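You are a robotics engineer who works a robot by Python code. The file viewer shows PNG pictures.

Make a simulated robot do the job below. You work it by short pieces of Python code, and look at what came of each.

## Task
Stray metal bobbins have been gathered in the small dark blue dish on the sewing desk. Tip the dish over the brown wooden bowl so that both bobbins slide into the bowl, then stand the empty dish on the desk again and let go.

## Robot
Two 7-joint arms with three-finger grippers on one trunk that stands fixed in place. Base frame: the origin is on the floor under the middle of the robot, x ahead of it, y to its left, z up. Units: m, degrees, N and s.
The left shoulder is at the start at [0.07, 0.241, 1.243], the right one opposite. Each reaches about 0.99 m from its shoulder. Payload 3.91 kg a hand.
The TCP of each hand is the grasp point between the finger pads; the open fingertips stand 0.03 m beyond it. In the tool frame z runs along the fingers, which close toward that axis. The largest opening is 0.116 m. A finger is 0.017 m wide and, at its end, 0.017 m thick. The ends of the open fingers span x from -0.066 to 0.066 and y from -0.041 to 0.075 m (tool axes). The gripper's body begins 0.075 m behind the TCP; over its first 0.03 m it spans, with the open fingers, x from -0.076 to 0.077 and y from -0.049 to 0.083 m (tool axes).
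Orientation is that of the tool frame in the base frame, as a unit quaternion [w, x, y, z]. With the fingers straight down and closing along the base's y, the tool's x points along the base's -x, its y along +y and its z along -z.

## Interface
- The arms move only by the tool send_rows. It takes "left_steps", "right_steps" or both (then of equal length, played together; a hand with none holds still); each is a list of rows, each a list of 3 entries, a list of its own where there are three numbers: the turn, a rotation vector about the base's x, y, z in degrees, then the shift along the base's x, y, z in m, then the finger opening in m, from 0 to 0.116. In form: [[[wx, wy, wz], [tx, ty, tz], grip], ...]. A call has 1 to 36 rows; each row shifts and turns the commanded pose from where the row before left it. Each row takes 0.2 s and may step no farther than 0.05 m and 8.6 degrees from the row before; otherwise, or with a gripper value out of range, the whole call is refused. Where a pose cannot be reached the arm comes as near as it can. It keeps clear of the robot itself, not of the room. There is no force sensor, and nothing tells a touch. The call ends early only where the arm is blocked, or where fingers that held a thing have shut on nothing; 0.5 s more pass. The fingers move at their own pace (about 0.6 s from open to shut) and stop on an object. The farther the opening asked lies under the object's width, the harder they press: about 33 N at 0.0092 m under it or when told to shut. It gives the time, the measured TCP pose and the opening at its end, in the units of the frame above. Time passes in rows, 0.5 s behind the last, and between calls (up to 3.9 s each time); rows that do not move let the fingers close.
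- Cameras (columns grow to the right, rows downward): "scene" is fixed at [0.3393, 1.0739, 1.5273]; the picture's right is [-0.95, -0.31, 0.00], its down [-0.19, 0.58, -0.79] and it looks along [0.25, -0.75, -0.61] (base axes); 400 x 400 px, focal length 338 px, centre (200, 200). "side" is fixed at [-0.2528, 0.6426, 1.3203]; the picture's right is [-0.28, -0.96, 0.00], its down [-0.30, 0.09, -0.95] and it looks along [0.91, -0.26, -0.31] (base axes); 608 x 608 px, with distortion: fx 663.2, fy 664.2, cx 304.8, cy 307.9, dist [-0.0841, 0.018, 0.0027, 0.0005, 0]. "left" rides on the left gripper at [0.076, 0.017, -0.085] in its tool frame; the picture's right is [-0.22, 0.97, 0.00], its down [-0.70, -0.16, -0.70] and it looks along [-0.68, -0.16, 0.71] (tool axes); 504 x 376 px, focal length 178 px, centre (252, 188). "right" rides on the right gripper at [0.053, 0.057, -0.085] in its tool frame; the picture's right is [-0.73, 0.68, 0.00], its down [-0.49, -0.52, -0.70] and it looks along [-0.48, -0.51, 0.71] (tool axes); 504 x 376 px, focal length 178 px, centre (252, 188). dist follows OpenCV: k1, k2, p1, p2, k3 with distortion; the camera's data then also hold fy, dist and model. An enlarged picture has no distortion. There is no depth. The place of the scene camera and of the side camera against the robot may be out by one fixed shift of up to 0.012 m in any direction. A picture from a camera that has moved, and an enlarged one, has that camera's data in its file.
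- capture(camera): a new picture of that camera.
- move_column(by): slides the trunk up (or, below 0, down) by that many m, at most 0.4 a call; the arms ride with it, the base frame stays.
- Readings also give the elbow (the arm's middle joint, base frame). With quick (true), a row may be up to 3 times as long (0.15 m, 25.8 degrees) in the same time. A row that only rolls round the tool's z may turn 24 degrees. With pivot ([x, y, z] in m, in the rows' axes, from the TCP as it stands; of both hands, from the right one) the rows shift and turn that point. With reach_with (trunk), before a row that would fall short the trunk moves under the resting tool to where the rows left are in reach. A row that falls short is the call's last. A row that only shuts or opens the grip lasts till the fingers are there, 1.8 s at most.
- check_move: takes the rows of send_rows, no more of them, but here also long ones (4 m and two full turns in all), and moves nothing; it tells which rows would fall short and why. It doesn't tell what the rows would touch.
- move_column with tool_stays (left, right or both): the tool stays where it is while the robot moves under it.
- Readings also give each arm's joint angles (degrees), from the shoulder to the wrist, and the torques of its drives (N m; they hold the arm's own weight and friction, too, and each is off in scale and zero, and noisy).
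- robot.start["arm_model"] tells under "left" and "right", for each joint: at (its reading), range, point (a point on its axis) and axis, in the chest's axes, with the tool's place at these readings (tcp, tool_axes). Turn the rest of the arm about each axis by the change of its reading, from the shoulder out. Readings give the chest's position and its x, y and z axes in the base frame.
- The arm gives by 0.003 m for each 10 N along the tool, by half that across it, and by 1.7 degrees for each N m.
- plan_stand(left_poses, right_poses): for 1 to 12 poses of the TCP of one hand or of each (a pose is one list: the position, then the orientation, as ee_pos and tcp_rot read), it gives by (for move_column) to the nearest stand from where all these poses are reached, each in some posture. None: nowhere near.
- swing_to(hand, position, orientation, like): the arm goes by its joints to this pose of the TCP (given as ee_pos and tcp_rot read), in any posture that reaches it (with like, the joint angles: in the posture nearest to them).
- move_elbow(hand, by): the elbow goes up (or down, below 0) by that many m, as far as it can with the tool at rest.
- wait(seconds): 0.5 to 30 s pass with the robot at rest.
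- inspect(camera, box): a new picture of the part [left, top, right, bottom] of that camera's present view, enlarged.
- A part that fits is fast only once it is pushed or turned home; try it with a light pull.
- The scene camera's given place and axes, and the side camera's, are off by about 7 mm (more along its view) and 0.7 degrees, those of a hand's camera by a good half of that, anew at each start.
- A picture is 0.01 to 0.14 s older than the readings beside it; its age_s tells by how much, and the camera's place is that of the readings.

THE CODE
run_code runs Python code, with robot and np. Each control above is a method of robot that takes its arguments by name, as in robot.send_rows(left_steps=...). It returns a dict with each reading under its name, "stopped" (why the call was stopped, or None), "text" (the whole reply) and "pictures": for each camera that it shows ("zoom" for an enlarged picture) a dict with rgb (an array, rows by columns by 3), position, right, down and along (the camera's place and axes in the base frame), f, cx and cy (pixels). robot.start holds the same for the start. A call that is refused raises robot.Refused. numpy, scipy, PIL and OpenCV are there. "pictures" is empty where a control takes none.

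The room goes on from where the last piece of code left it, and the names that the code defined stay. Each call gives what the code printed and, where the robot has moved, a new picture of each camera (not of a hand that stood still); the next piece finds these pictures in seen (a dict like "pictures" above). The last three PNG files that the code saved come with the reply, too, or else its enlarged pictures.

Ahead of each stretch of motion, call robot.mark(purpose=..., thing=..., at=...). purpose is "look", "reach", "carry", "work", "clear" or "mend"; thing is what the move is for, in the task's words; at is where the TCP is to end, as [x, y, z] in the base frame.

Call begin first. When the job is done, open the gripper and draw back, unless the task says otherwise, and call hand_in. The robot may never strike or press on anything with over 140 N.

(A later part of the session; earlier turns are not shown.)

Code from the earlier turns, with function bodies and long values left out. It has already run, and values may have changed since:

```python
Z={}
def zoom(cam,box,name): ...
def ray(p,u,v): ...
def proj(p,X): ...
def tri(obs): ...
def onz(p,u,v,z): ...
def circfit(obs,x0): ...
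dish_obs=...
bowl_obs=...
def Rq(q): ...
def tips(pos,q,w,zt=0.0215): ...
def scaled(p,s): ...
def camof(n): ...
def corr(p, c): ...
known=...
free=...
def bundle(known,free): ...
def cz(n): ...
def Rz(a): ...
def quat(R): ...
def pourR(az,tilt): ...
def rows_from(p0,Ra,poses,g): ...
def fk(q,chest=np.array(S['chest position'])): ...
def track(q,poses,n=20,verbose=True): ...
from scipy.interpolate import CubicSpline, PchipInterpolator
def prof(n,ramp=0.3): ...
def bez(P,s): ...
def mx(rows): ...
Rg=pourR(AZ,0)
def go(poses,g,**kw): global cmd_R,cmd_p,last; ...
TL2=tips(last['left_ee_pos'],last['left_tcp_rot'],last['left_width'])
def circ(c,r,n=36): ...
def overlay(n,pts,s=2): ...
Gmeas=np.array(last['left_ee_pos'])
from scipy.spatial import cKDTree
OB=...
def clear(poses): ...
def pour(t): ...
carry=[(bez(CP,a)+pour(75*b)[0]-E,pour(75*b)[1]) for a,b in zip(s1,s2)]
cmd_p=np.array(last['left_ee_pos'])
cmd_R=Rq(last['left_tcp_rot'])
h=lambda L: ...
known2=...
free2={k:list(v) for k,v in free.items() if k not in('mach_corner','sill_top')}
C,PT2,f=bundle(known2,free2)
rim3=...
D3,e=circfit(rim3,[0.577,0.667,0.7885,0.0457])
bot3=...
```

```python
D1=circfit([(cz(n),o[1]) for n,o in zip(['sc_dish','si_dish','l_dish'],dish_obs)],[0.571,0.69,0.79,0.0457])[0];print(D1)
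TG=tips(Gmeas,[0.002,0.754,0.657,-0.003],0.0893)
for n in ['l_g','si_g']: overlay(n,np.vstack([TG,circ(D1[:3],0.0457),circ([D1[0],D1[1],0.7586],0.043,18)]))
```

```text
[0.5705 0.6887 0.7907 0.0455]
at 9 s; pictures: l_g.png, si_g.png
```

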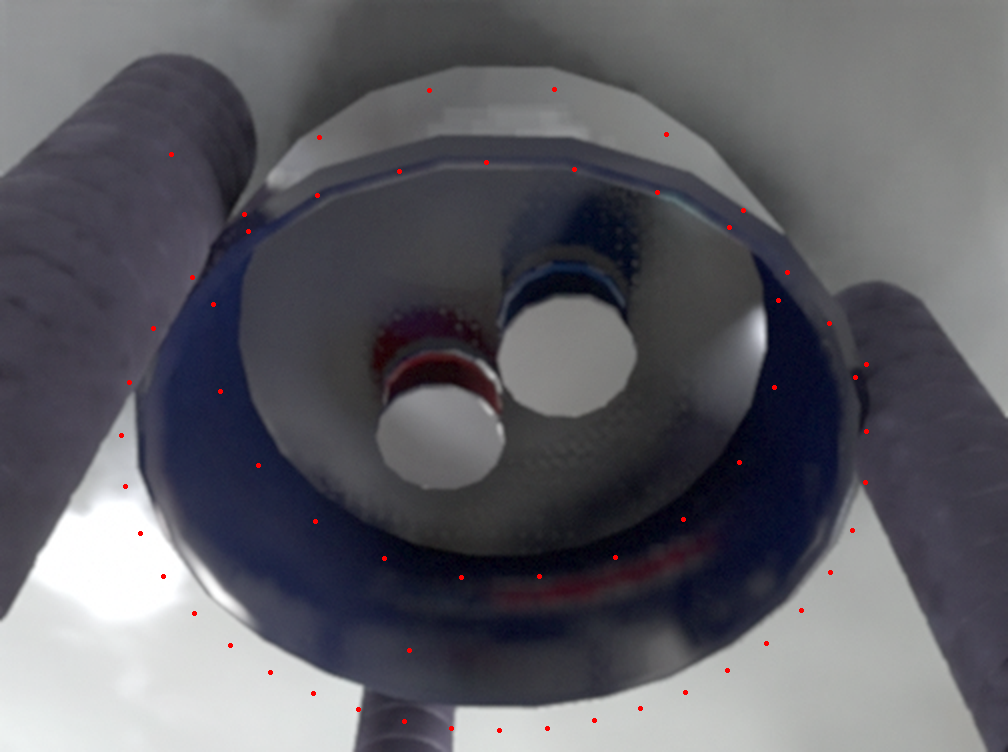

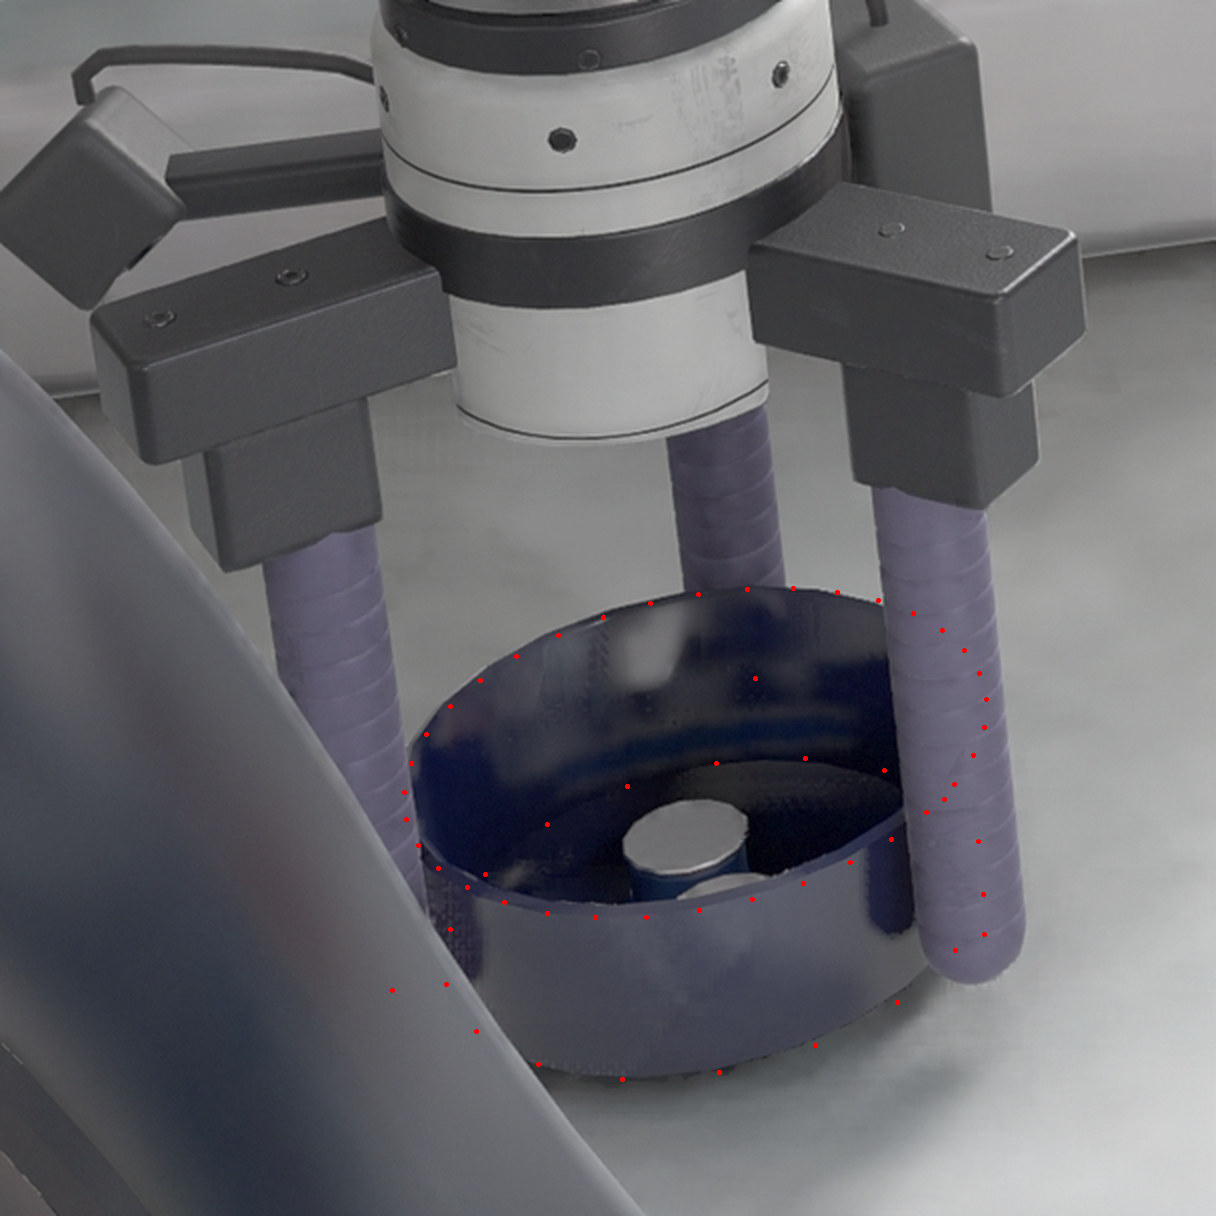

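```python
G2=np.array([0.5795,0.6712,0.7865])
robot.mark(purpose='mend',thing='small dark blue dish',at=G2.tolist())
a=cmd_p.copy()
poses=[(bez([a,[G2[0],G2[1],0.92],[G2[0],G2[1],0.88],[G2[0],G2[1],0.84],G2],s),Rg) for s in prof(10,0.4)]+[(G2,Rg)]*2
for p,_ in poses:print(p)
go(poses,[0.116]*11+[0.0])
zoom('left',[160,70,344,230],'l_g2')
if last['stopped'] is None and 0.086<last['left_width']<0.093:
    G2m=np.array(last['left_ee_pos'])
    U=G2+[0,0,0.015]
    robot.mark(purpose='mend',thing='small dark blue dish',at=U.tolist())
    go([(G2+(U-G2)*s,Rg) for s in prof(4,0.5)],0.0)
    zoom('left',[160,70,344,230],'l_g3')
    zoom('side',[40,410,180,550],'si_g3')
```

```text
[0.5716 0.6321 0.9353]
[0.5739 0.6432 0.9286]
[0.5763 0.6552 0.9161]
[0.578  0.6639 0.8984]
[0.5789 0.6685 0.8777]
[0.5794 0.6705 0.8549]
[0.5795 0.6711 0.8305]
[0.5795 0.6712 0.8082]
[0.5795 0.6712 0.7923]
[0.5795 0.6712 0.7865]
[0.5795 0.6712 0.7865]
[0.5795 0.6712 0.7865]
(np.float64(0.4345385007625593), np.float64(0.024381344814754912), 12)
time_s: 12.5
left_ee_pos: [0.5793, 0.6699, 0.7875]
left_tcp_rot: [-0.002, 0.754, 0.657, -0.001]
left_width: 0.0884
left_joint angles: [102.3, 35.7, -14.7, 56.5, 24.0, -51.1, -129.6]
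left_joint torques: [35.39, -2.85, -0.88, -7.16, -0.06, -0.08, 0.08]
left_elbow: [0.3652, 0.4647, 1.2746]
right_ee_pos: [0.6135, -0.2385, 1.1338]
right_tcp_rot: [-0.001, 0.0, 1.0, 0.001]
right_width: 0.1159
right_joint angles: [152.5, 4.3, 3.5, 97.2, 11.1, -65.0, 22.5]
right_joint torques: [15.77, -2.24, -0.95, -7.11, 0.01, 0.08, -0.06]
right_elbow: [0.27, -0.2663, 1.5549]
left joints allow a turn about the tool's z of: [70.0, -310.0]
trunk travel left (down, up): [-0.78, 0.06]
chest position: [0.0059, 0.0029, 1.2425]
chest axes: [[1.0, 0.0, -0.0043], [0.0, 1.0, -0.0014], [0.0043, 0.0014, 1.0]]
l_g2 (376, 504, 3) {'position': array([0.6078, 0.7424, 0.8718]), 'right': array([ 0.9349, -0.3549, -0.0042]), 'down': array([-0.2511, -0.6696,  0.699 ]), 'along': array([-0.2509, -0.6524, -0.7152]), 'f': 419.0, 'cx': 252.0, 'cy': 277.3, 'age_s': 0.047}
(np.float64(0.0), np.float64(0.005303300858899185), 4)
time_s: 13.6
left_ee_pos: [0.5794, 0.6705, 0.8035]
left_tcp_rot: [-0.003, 0.754, 0.657, 0.0]
left_width: 0.0884
left_joint angles: [105.2, 35.4, -16.1, 58.8, 23.2, -51.1, -129.3]
left_joint torques: [36.57, -5.05, -1.19, -7.88, -0.06, -0.11, 0.1]
left_elbow: [0.3666, 0.4662, 1.291]
right_ee_pos: [0.6136, -0.2383, 1.1338]
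right_tcp_rot: [-0.001, 0.0, 1.0, 0.001]
right_width: 0.1159
right_joint angles: [152.5, 4.3, 3.5, 97.2, 11.1, -65.0, 22.5]
right_joint torques: [15.23, -1.94, -0.91, -7.22, 0.06, 0.0, -0.06]
right_elbow: [0.27, -0.2663, 1.5549]
left joints allow a turn about the tool's z of: [70.0, -310.0]
trunk travel left (down, up): [-0.78, 0.06]
chest position: [0.006, 0.0031, 1.2425]
chest axes: [[1.0, 0.0, -0.0044], [0.0, 1.0, -0.0016], [0.0044, 0.0016, 1.0]]
l_g3 (376, 504, 3) {'position': array([0.6081, 0.7423, 0.8877]), 'right': array([ 0.9355, -0.3532, -0.0058]), 'down': array([-0.2492, -0.6715,  0.6978]), 'along': array([-0.2503, -0.6513, -0.7163]), 'f': 419.0, 'cx': 252.0, 'cy': 277.3, 'age_s': 0.052}
si_g3 (608, 608, 3) {'position': array([-0.2528,  0.6426,  1.3203]), 'right': array([-0.2788, -0.9603,  0.    ]), 'down': array([-0.3009,  0.0874, -0.9496]), 'along': array([ 0.912 , -0.2648, -0.3134]), 'f': 2769.5, 'cx': 1131.3, 'cy': -424.8, 'age_s': 0.106}
at 14 s; pictures: scene, left, side, l_g2.png, l_g3.png, si_g3.png
```

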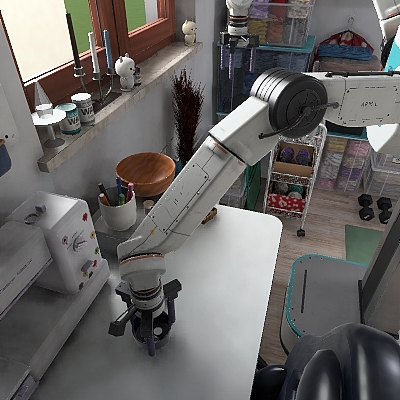

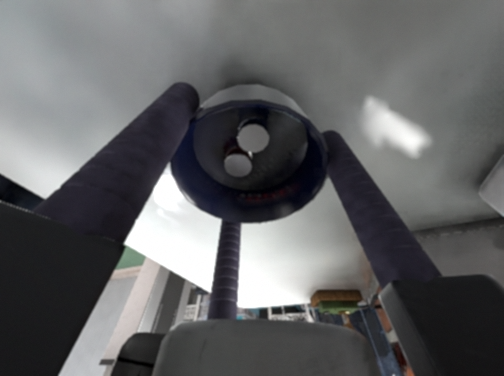

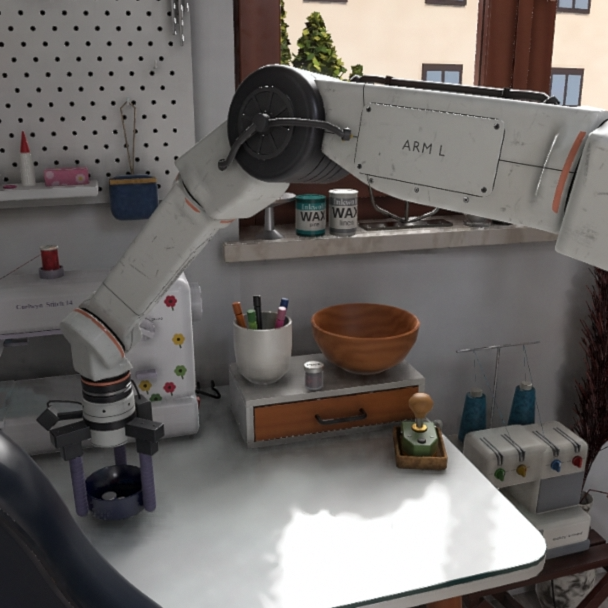

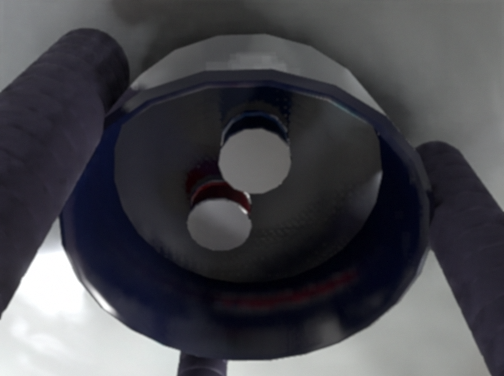

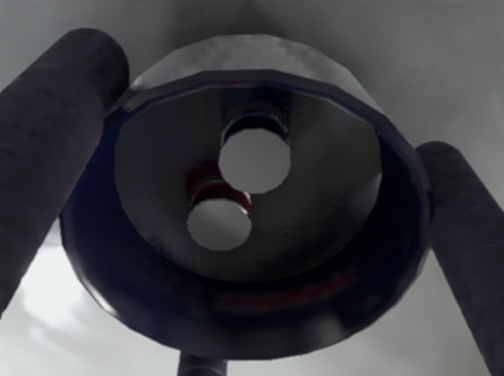

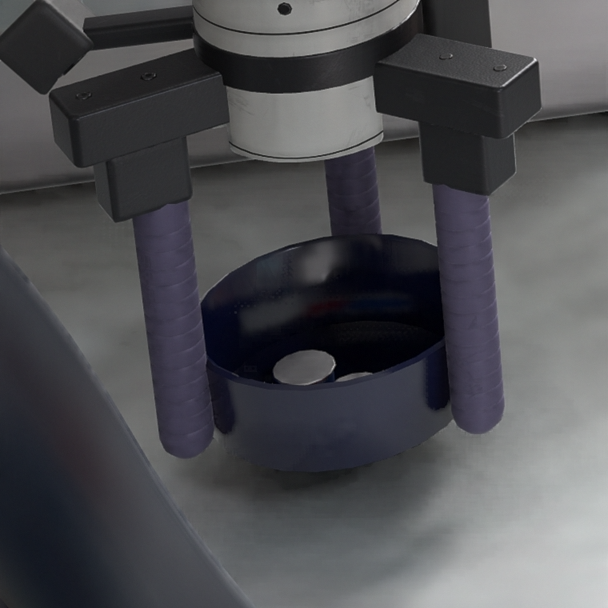

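```python
import cv2
def blobs(a):
    g=cv2.GaussianBlur(cv2.cvtColor(a,cv2.COLOR_RGB2GRAY),(3,3),0);out=[]
    n,lab,st,cen=cv2.connectedComponentsWithStats((g>75).astype(np.uint8))
    for u,v in [(255,160),(220,225)]:out.append((cen[lab[v,u]],st[lab[v,u],4]))
    return out
print(blobs(Z['l_g2']['rgb']),blobs(Z['l_g3']['rgb']))
B=np.array([0.791,0.225,0.928]);lip=np.array([0,-0.0445,-0.003])
OB['bowl']=np.vstack([circ(B,0.097,120),circ(B-[0,0,0.03],0.09,120)]);OT={k:cKDTree(v) for k,v in OB.items()}
lipz=PchipInterpolator([0,45,75,95,115,125,140],[1.018,0.982,0.966,0.963,0.979,0.999,1.045])
lipd=PchipInterpolator([0,45,75,95,140],[0.068,0.044,0.022,0.015,0.015])
N=36;n1=24;n2=16
s1=np.r_[prof(n1),np.ones(N-n1)];s2=np.r_[np.zeros(N-n2),prof(n2)]
E=pour(0)[0]
CP=[cmd_p,[0.578,0.55,0.86],[0.57,0.40,0.96],[0.60,0.25,1.04],E]
carry=[(bez(CP,a)+pour(75*b)[0]-E,pour(75*b)[1]) for a,b in zip(s1,s2)]
rows=rows_from(cmd_p,cmd_R,carry,0.0);print(mx(rows),clear(carry))
print(robot.check_move(left_steps=rows)['text'])
print(robot.check_move(left_steps=rows_from(cmd_p,cmd_R,carry[1::2]+[pour(t) for t in (95,115,125,135)],0.0))['text'])
for t in (90,100,110,115,120,125,130):print(t,pour(t)[0],clear([pour(t)]))
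```

```text
[(array([254.3063, 161.2695]), np.int32(3644)), (array([222.1723, 217.1872]), np.int32(1608))] [(array([254.0634, 161.4749]), np.int32(3485)), (array([236.5465, 193.1345]), np.int32(121383))]
(np.float64(5.9806658617588555), np.float64(0.033613322681829684), 36) {'bowl': 0.042, 'knob': 0.128, 'pens': 0.055, 'pins': 0.086, 'box': 0.08}
every row is in reach
every row is in reach
90 [0.7785 0.2268 1.0078] {'bowl': 0.031, 'knob': 0.098, 'pens': 0.044, 'pins': 0.082, 'box': 0.117}
100 [0.7714 0.2278 1.0087] {'bowl': 0.019, 'knob': 0.07, 'pens': 0.041, 'pins': 0.071, 'box': 0.104}
110 [0.7639 0.2288 1.016 ] {'bowl': 0.014, 'knob': 0.05, 'pens': 0.042, 'pins': 0.065, 'box': 0.095}
115 [0.7602 0.2293 1.0206] {'bowl': 0.013, 'knob': 0.041, 'pens': 0.043, 'pins': 0.062, 'box': 0.087}
120 [0.7567 0.2298 1.0276] {'bowl': 0.014, 'knob': 0.033, 'pens': 0.043, 'pins': 0.061, 'box': 0.077}
125 [0.7533 0.2303 1.0372] {'bowl': 0.016, 'knob': 0.027, 'pens': 0.044, 'pins': 0.063, 'box': 0.069}
130 [0.7501 0.2307 1.0481] {'bowl': 0.017, 'knob': 0.02, 'pens': 0.046, 'pins': 0.068, 'box': 0.062}
at 14 s; pictures: scene, side
```

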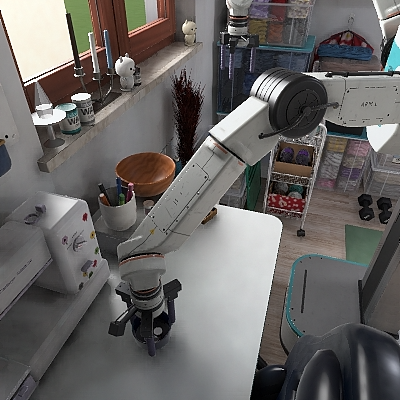

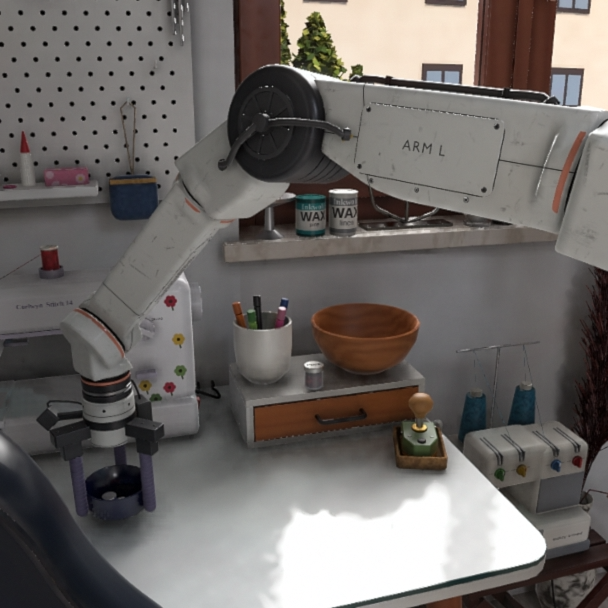

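```python
robot.mark(purpose='carry',thing='small dark blue dish',at=carry[-1][0].tolist())
go(carry,0.0)
zoom('left',[130,50,390,244],'l_p')
zoom('side',[220,190,480,450],'si_p')
zoom('scene',[90,90,250,250],'sc_p')
```

```text
(np.float64(5.9806658617588555), np.float64(0.033613322681829684), 36)
time_s: 21.9
left_ee_pos: [0.7821, 0.2274, 1.0085]
left_tcp_rot: [0.459, 0.597, 0.524, 0.398]
left_width: 0.0884
left_joint angles: [117.7, 31.4, 24.3, 103.4, -28.3, 56.3, -137.2]
left_joint torques: [39.77, -1.88, 7.33, -4.27, -0.54, 0.61, 0.1]
left_elbow: [0.3693, 0.4216, 1.3659]
right_ee_pos: [0.6136, -0.2386, 1.1336]
right_tcp_rot: [-0.001, 0.0, 1.0, 0.001]
right_width: 0.1159
right_joint angles: [152.5, 4.2, 3.6, 97.3, 11.1, -64.9, 22.6]
right_joint torques: [15.5, -2.17, -0.92, -6.95, 0.03, 0.02, -0.08]
right_elbow: [0.2695, -0.2653, 1.5559]
left joints allow a turn about the tool's z of: [90.0, -360.0]
trunk travel left (down, up): [-0.78, 0.06]
chest position: [0.0059, 0.0007, 1.2424]
chest axes: [[1.0, 0.0, -0.0045], [0.0, 1.0, -0.0005], [0.0045, 0.0005, 1.0]]
l_p (376, 504, 3) {'position': array([0.716 , 0.3122, 1.0464]), 'right': array([ 0.2219, -0.2527,  0.9418]), 'down': array([-0.8064, -0.5907,  0.0315]), 'along': array([ 0.5483, -0.7664, -0.3349]), 'f': 345.6, 'cx': 236.5, 'cy': 267.5, 'age_s': 0.023}
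si_p (608, 608, 3) {'position': array([-0.2528,  0.6426,  1.3203]), 'right': array([-0.2788, -0.9603,  0.    ]), 'down': array([-0.3009,  0.0874, -0.9496]), 'along': array([ 0.912 , -0.2648, -0.3134]), 'f': 1538.9, 'cx': 197.7, 'cy': 276.1, 'age_s': 0.11}
sc_p (400, 400, 3) {'position': array([0.3393, 1.0739, 1.5273]), 'right': array([-0.95  , -0.3122,  0.    ]), 'down': array([-0.1906,  0.5801, -0.7919]), 'along': array([ 0.2472, -0.7523, -0.6106]), 'f': 844.3, 'cx': 275.0, 'cy': 275.0, 'age_s': 0.065}
at 22 s; pictures: scene, left, side, l_p.png, si_p.png, sc_p.png
```

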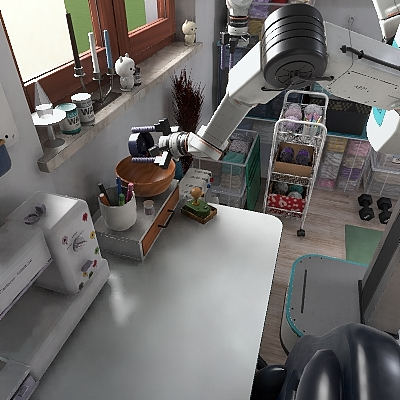

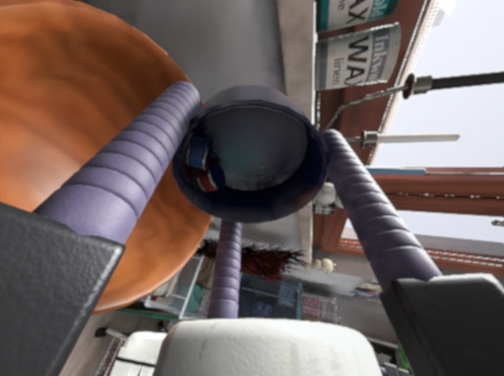

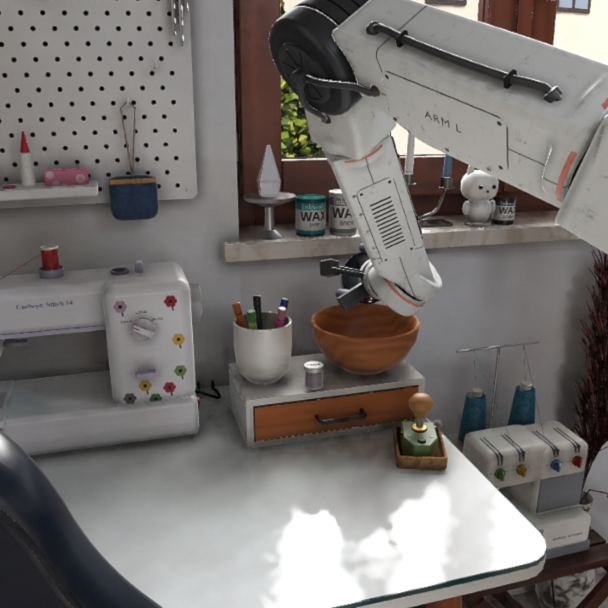

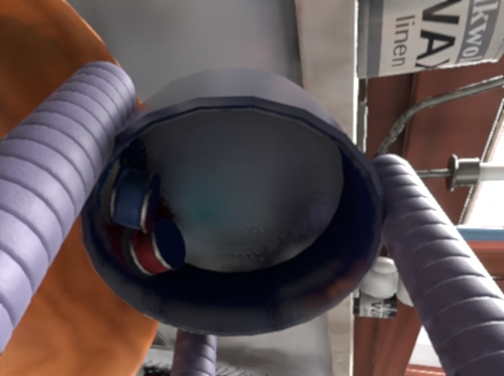

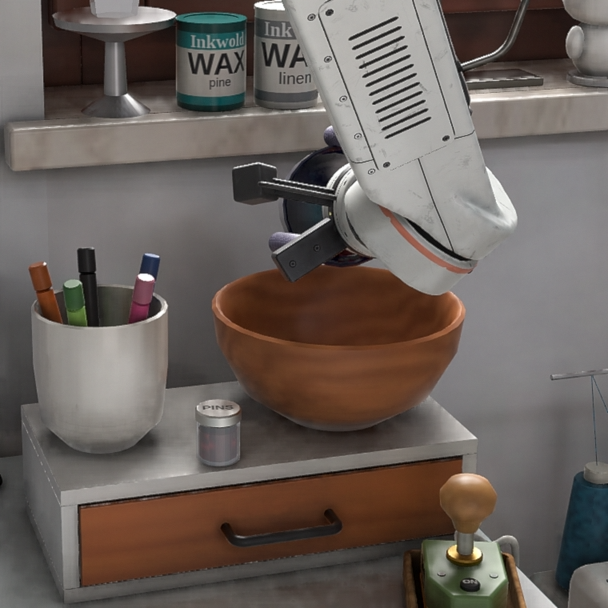

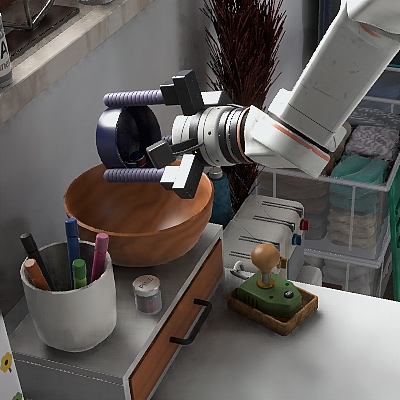

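```python
poses=[pour(75+40*s) for s in prof(15,0.3)]
poses+= [poses[-1]]*2
robot.mark(purpose='work',thing='small dark blue dish',at=poses[-1][0].tolist())
go(poses,0.0)
zoom('left',[0,20,390,311],'l_p')
zoom('side',[220,210,480,470],'si_p')
zoom('scene',[100,105,230,235],'sc_p')
```

```text
(np.float64(3.401716196207825), np.float64(0.003687874152295194), 17)
time_s: 25.4
left_ee_pos: [0.7602, 0.2298, 1.0214]
left_tcp_rot: [0.636, 0.407, 0.354, 0.552]
left_width: 0.0884
left_joint angles: [97.8, 29.1, 27.8, 91.9, -76.2, 111.2, -148.3]
left_joint torques: [40.96, -0.95, 6.91, -2.77, -0.42, 0.41, 0.15]
left_elbow: [0.401, 0.4104, 1.2587]
right_ee_pos: [0.6135, -0.2386, 1.1336]
right_tcp_rot: [-0.001, 0.0, 1.0, 0.001]
right_width: 0.1159
right_joint angles: [152.5, 4.2, 3.6, 97.3, 11.1, -65.0, 22.6]
right_joint torques: [15.36, -2.14, -0.95, -7.46, 0.05, 0.03, -0.06]
right_elbow: [0.272, -0.2664, 1.5547]
left joints allow a turn about the tool's z of: [60.0, -320.0]
trunk travel left (down, up): [-0.78, 0.06]
chest position: [0.0046, 0.0008, 1.2421]
chest axes: [[1.0, 0.0, -0.0045], [0.0, 1.0, -0.0005], [0.0045, 0.0005, 1.0]]
l_p (376, 504, 3) {'position': array([0.6888, 0.3169, 1.0005]), 'right': array([-0.4348, -0.1663,  0.885 ]), 'down': array([-0.6598, -0.61  , -0.4388]), 'along': array([ 0.6129, -0.7748,  0.1553]), 'f': 230.4, 'cx': 325.6, 'cy': 217.1, 'age_s': 0.029}
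si_p (608, 608, 3) {'position': array([-0.2528,  0.6426,  1.3203]), 'right': array([-0.2788, -0.9603,  0.    ]), 'down': array([-0.3009,  0.0874, -0.9496]), 'along': array([ 0.912 , -0.2648, -0.3134]), 'f': 1538.4, 'cx': 197.7, 'cy': 229.3, 'age_s': 0.061}
sc_p (400, 400, 3) {'position': array([0.3393, 1.0739, 1.5273]), 'right': array([-0.95  , -0.3122,  0.    ]), 'down': array([-0.1906,  0.5801, -0.7919]), 'along': array([ 0.2472, -0.7523, -0.6106]), 'f': 1039.2, 'cx': 307.7, 'cy': 292.3, 'age_s': 0.08}
at 26 s; pictures: scene, left, side, l_p.png, si_p.png, sc_p.png
```

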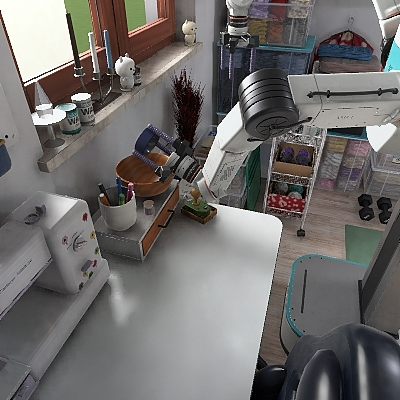

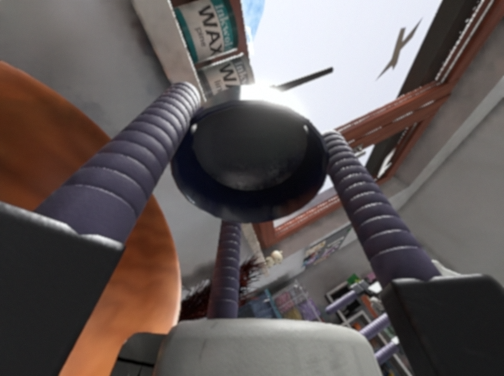

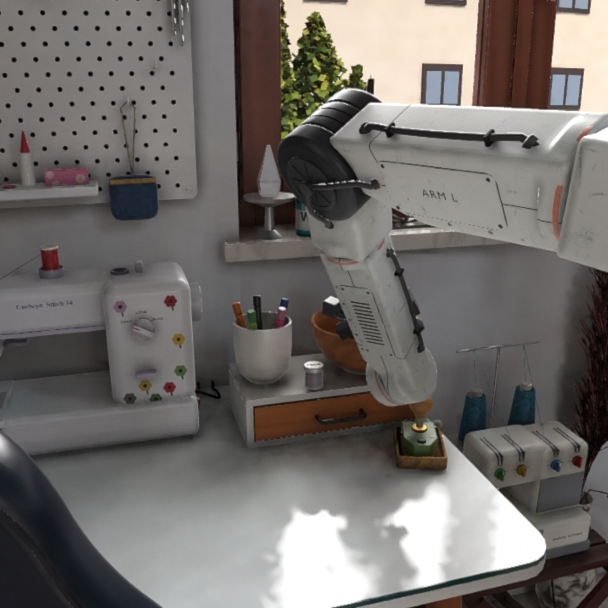

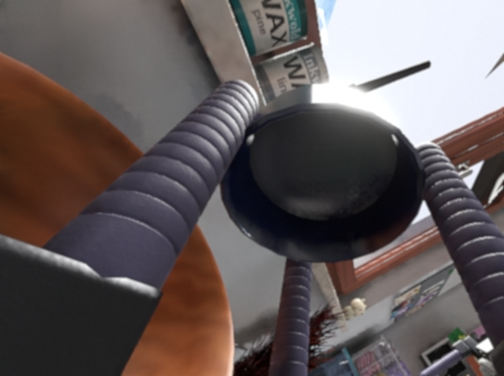

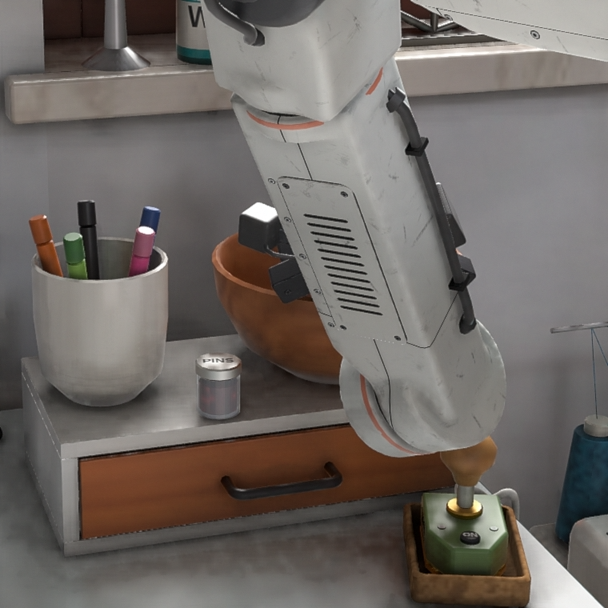

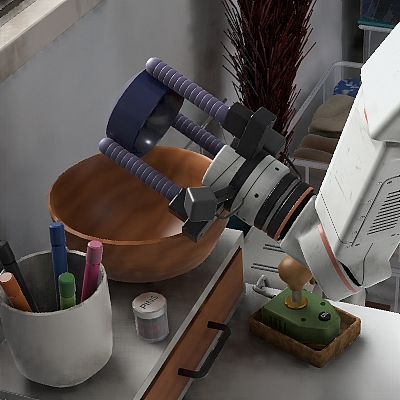

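```python
N=22
s2=prof(N,0.25);s1=np.r_[np.zeros(N-11),prof(11,0.45)]
W=np.array([0.675,0.272,1.012])
poses=[(pour(115*(1-b))[0]+bez([E,[0.71,0.235,1.02],W],a)-E,pour(115*(1-b))[1]) for a,b in zip(s1,s2)]
rows=rows_from(cmd_p,cmd_R,poses,0.0);cl=clear(poses);print(mx(rows),cl)
ck=robot.check_move(left_steps=rows)['text'];print(ck)
if ck=='every row is in reach' and min(cl.values())>0.01:
    robot.mark(purpose='carry',thing='small dark blue dish',at=W.tolist())
    go(poses,0.0)
    lp=robot.capture(camera='left')['pictures']['left']
    u,v=proj(corr(lp,C[2]),[0.791,0.225,0.85])[0];print(u,v)
    zoom('left',[int(u-80),max(0,int(v-60)),int(u+80),max(0,int(v-60))+120],'l_b')
    zoom('side',[220,260,440,480],'si_b')
```

```text
(np.float64(6.379435209758835), np.float64(0.015591246754667368), 22) {'bowl': 0.013, 'knob': 0.043, 'pens': 0.041, 'pins': 0.062, 'box': 0.089}
every row is in reach
(np.float64(6.379435209758835), np.float64(0.015591246754667368), 22)
time_s: 31.0
left_ee_pos: [0.6742, 0.272, 1.0129]
left_tcp_rot: [0.0, 0.753, 0.658, 0.001]
left_width: 0.0884
left_joint angles: [132.9, -8.7, -13.2, 86.3, 36.0, -57.8, -98.7]
left_joint torques: [40.56, 0.52, -2.52, -8.1, -0.07, 0.06, 0.06]
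left_elbow: [0.3577, 0.1931, 1.4675]
right_ee_pos: [0.6135, -0.2405, 1.1341]
right_tcp_rot: [-0.001, 0.0, 1.0, 0.001]
right_width: 0.1159
right_joint angles: [152.5, 4.2, 3.6, 97.3, 11.1, -65.0, 22.6]
right_joint torques: [15.39, -2.28, -0.91, -7.2, 0.06, -0.01, -0.06]
right_elbow: [0.272, -0.2664, 1.5547]
left joints allow a turn about the tool's z of: [140.0, -80.0]
trunk travel left (down, up): [-0.78, 0.06]
chest position: [0.0055, -0.0005, 1.2431]
chest axes: [[1.0, 0.0, -0.0045], [0.0, 1.0, 0.0001], [0.0045, -0.0001, 1.0]]
348.6892691167699 96.47732292403869
l_b (376, 504, 3) {'position': array([0.703 , 0.344 , 1.0987]), 'right': array([ 0.9352, -0.354 ,  0.001 ]), 'down': array([-0.2543, -0.67  ,  0.6976]), 'along': array([-0.2463, -0.6526, -0.7165]), 'f': 558.7, 'cx': -48.8, 'cy': 476.3, 'age_s': 0.031}
si_b (608, 608, 3) {'position': array([-0.2528,  0.6426,  1.3203]), 'right': array([-0.2788, -0.9603,  0.    ]), 'down': array([-0.3009,  0.0874, -0.9496]), 'along': array([ 0.912 , -0.2648, -0.3134]), 'f': 1820.8, 'cx': 234.1, 'cy': 132.6, 'age_s': 0.051}
at 31 s; pictures: scene, left, side, l_b.png, si_b.png
```

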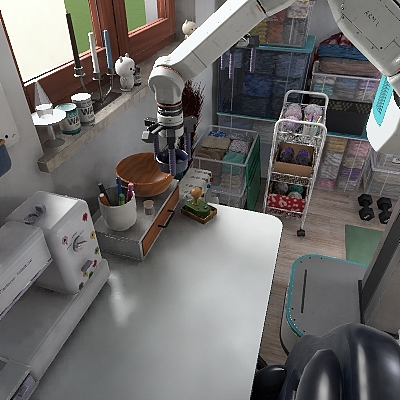

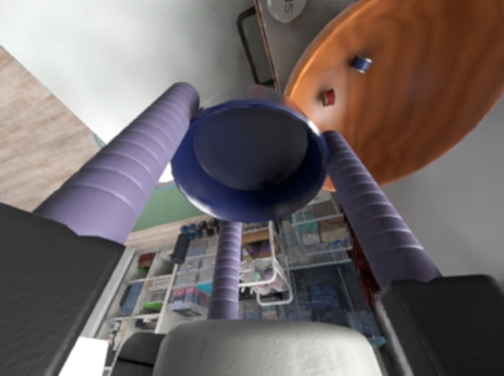

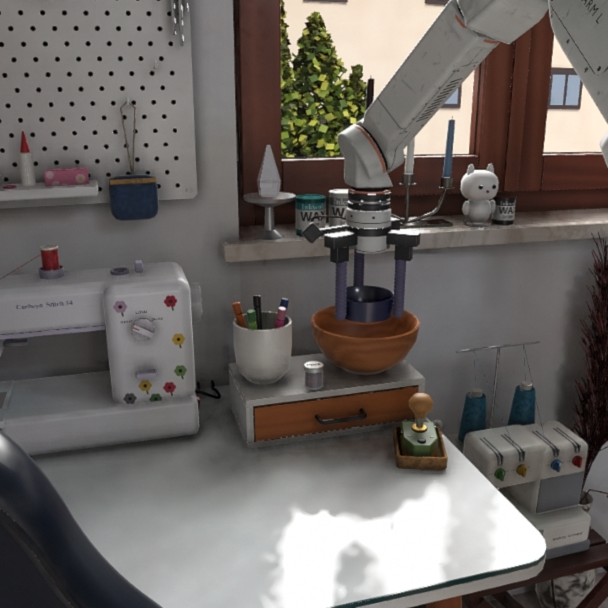

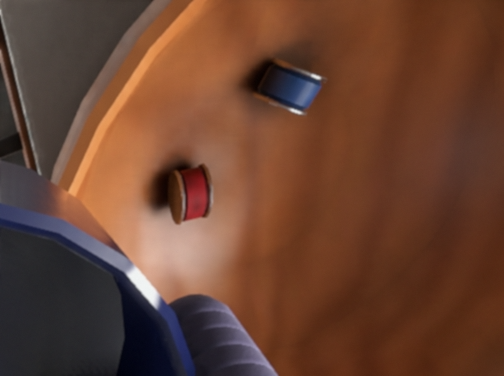

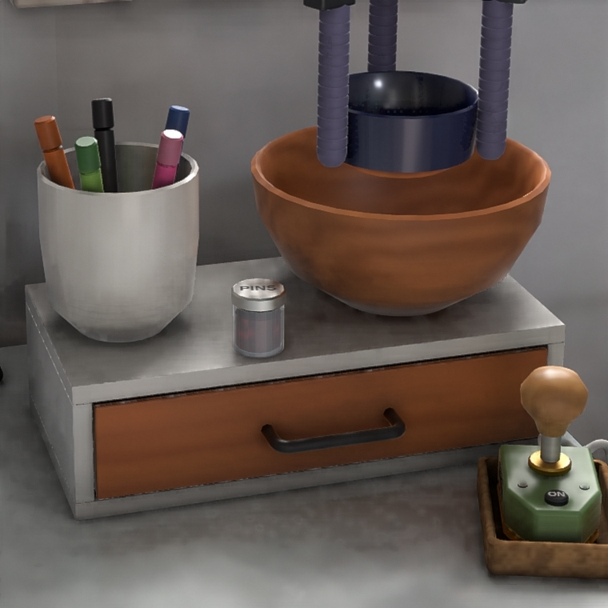

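```python
PL=np.array([0.571,0.6887,0.7855])
CP=[cmd_p,[0.58,0.34,1.0],[0.571,0.6887,0.95],PL+[0,0,0.06],PL]
poses=[(bez(CP,s),Rg) for s in prof(24,0.4)]
rows=rows_from(cmd_p,cmd_R,poses,0.0);cl=clear(poses);print(mx(rows),cl)
ck=robot.check_move(left_steps=rows)['text'];print(ck)
if ck=='every row is in reach' and min(cl.values())>0.02 and mx(rows)[1]<0.05:
    robot.mark(purpose='carry',thing='small dark blue dish',at=PL.tolist())
    go(poses,0.0)
    zoom('left',[160,70,344,230],'l_e')
    zoom('side',[25,410,165,550],'si_e')
```

```text
(np.float64(0.0), np.float64(0.043151219020983914), 24) {'bowl': 0.042, 'knob': 0.13, 'pens': 0.06, 'pins': 0.095, 'box': 0.115}
every row is in reach
(np.float64(0.0), np.float64(0.043151219020983914), 24)
time_s: 36.0
left_ee_pos: [0.5722, 0.6889, 0.7868]
left_tcp_rot: [0.0, 0.753, 0.658, 0.0]
left_width: 0.0884
left_joint angles: [100.9, 36.4, -16.5, 54.4, 28.1, -52.6, -132.5]
left_joint torques: [33.4, -2.81, -0.96, -6.84, 0.0, 0.0, 0.09]
left_elbow: [0.3652, 0.4683, 1.2673]
right_ee_pos: [0.6132, -0.2402, 1.1343]
right_tcp_rot: [-0.001, 0.0, 1.0, 0.001]
right_width: 0.1159
right_joint angles: [152.4, 4.2, 3.5, 97.3, 11.1, -64.9, 22.5]
right_joint torques: [15.24, -2.74, -0.85, -7.24, 0.07, 0.03, -0.01]
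right_elbow: [0.2681, -0.2691, 1.5573]
left joints allow a turn about the tool's z of: [70.0, -310.0]
trunk travel left (down, up): [-0.78, 0.06]
chest position: [0.0054, 0.0004, 1.2434]
chest axes: [[1.0, 0.0, -0.0039], [0.0, 1.0, -0.0011], [0.0039, 0.0011, 1.0]]
l_e (376, 504, 3) {'position': array([0.6004, 0.7621, 0.8728]), 'right': array([ 0.9349, -0.3549, -0.001 ]), 'down': array([-0.2531, -0.6685,  0.6994]), 'along': array([-0.2489, -0.6537, -0.7148]), 'f': 419.0, 'cx': 252.0, 'cy': 277.3, 'age_s': 0.053}
si_e (608, 608, 3) {'position': array([-0.2528,  0.6426,  1.3203]), 'right': array([-0.2788, -0.9603,  0.    ]), 'down': array([-0.3009,  0.0874, -0.9496]), 'along': array([ 0.912 , -0.2648, -0.3134]), 'f': 2756.6, 'cx': 1191.9, 'cy': -422.2, 'age_s': 0.074}
at 36 s; pictures: scene, left, side, l_e.png, si_e.png
```

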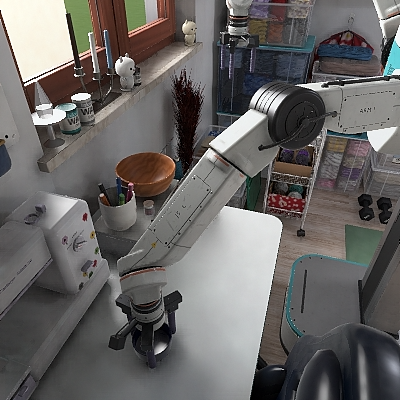

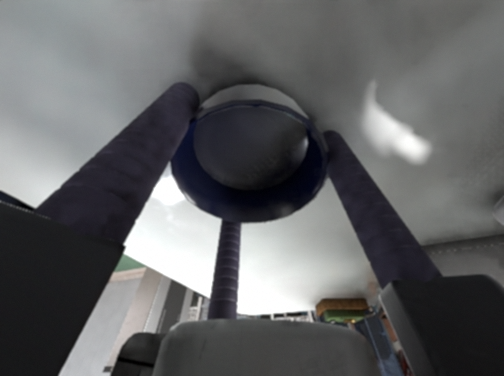

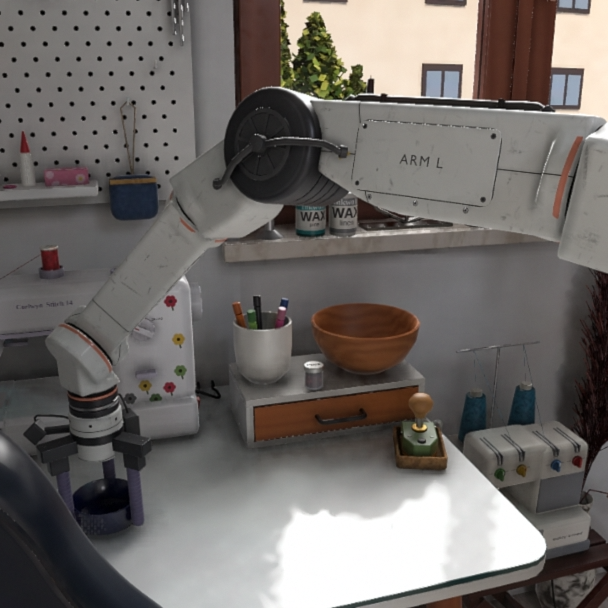

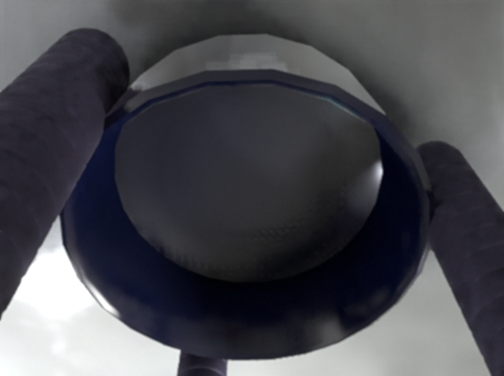

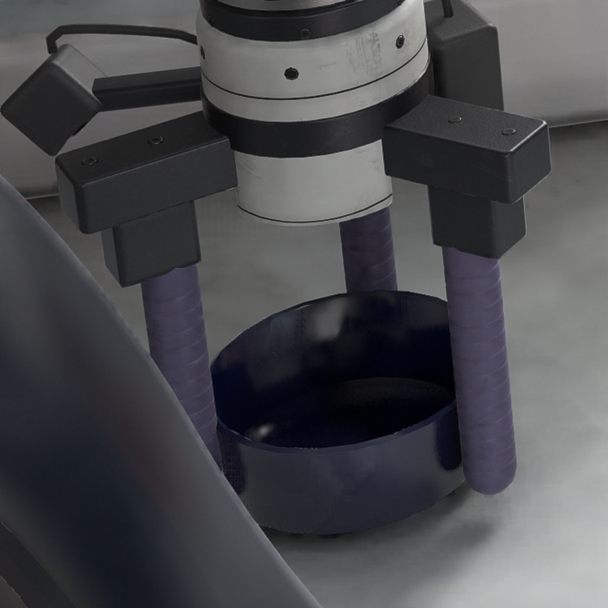

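```python
UP=np.array([0.53,0.63,1.0])
robot.mark(purpose='clear',thing='small dark blue dish',at=UP.tolist())
poses=[(PL,Rg)]+[(bez([PL,PL+[0,0,0.08],PL+[0,0,0.16],UP],s),Rg) for s in prof(10,0.4)]
go(poses,0.116)
zoom('side',[55,455,157,557],'si_f')
zoom('scene',[120,305,187,372],'sc_f')
zoom('scene',[90,140,200,250],'sc_fb')
```

```text
(np.float64(0.0), np.float64(0.03222666853899659), 11)
time_s: 39.7
left_ee_pos: [0.5301, 0.6297, 1.0018]
left_tcp_rot: [0.001, 0.754, 0.657, -0.002]
left_width: 0.1157
left_joint angles: [138.2, 23.8, -34.2, 86.6, 24.7, -55.1, -130.4]
left_joint torques: [32.06, -11.1, -1.06, -7.72, 0.02, -0.04, 0.15]
left_elbow: [0.3095, 0.4083, 1.4712]
right_ee_pos: [0.6137, -0.2397, 1.1343]
right_tcp_rot: [-0.001, 0.0, 1.0, 0.001]
right_width: 0.1159
right_joint angles: [152.5, 4.2, 3.5, 97.2, 11.2, -65.1, 22.6]
right_joint torques: [15.28, -2.02, -0.96, -7.25, 0.05, 0.03, -0.08]
right_elbow: [0.2709, -0.2638, 1.5547]
left joints allow a turn about the tool's z of: [100.0, -320.0]
trunk travel left (down, up): [-0.78, 0.06]
chest position: [0.005, 0.0009, 1.2419]
chest axes: [[1.0, 0.0, -0.0041], [0.0, 1.0, -0.0013], [0.0041, 0.0013, 1.0]]
si_f (608, 608, 3) {'position': array([-0.2528,  0.6426,  1.3203]), 'right': array([-0.2788, -0.9603,  0.    ]), 'down': array([-0.3009,  0.0874, -0.9496]), 'along': array([ 0.912 , -0.2648, -0.3134]), 'f': 3787.0, 'cx': 1458.2, 'cy': -842.4, 'age_s': 0.057}
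sc_f (400, 400, 3) {'position': array([0.3393, 1.0739, 1.5273]), 'right': array([-0.95  , -0.3122,  0.    ]), 'down': array([-0.1906,  0.5801, -0.7919]), 'along': array([ 0.2472, -0.7523, -0.6106]), 'f': 2016.3, 'cx': 477.6, 'cy': -626.9, 'age_s': 0.079}
sc_fb (400, 400, 3) {'position': array([0.3393, 1.0739, 1.5273]), 'right': array([-0.95  , -0.3122,  0.    ]), 'down': array([-0.1906,  0.5801, -0.7919]), 'along': array([ 0.2472, -0.7523, -0.6106]), 'f': 1228.1, 'cx': 400.0, 'cy': 218.2, 'age_s': 0.079}
at 40 s; pictures: scene, left, side, si_f.png, sc_f.png, sc_fb.png
```

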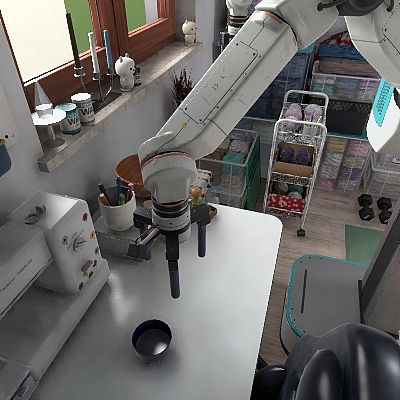

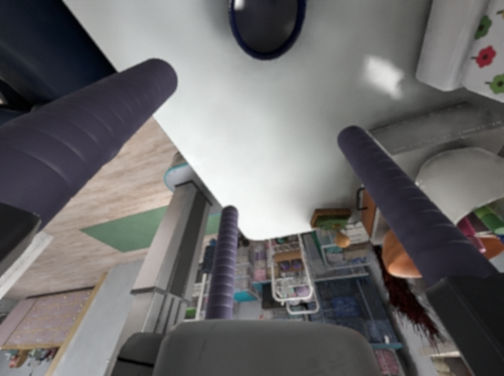

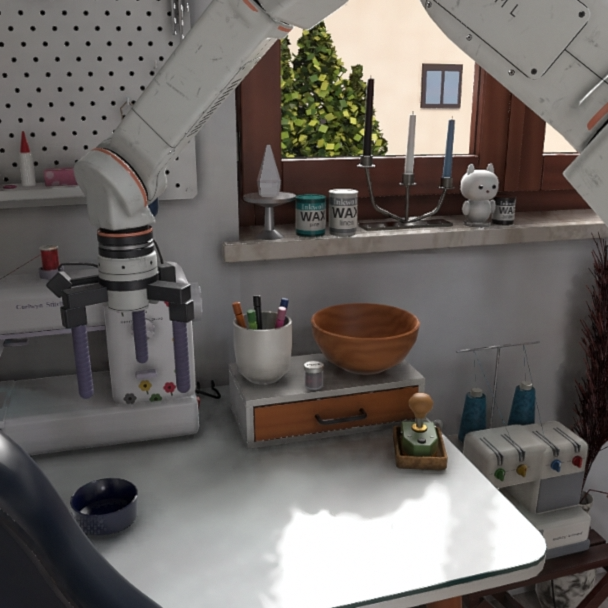

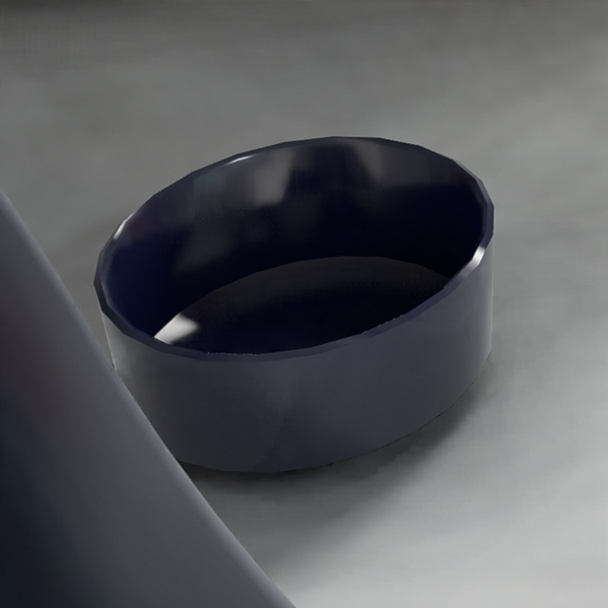

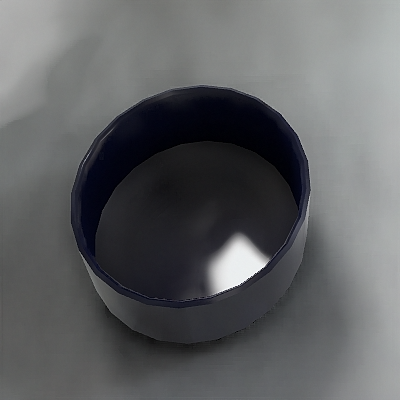

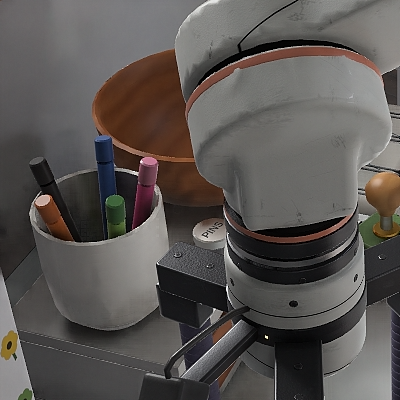

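Request:
hand_in()

```text
Handed in.
```

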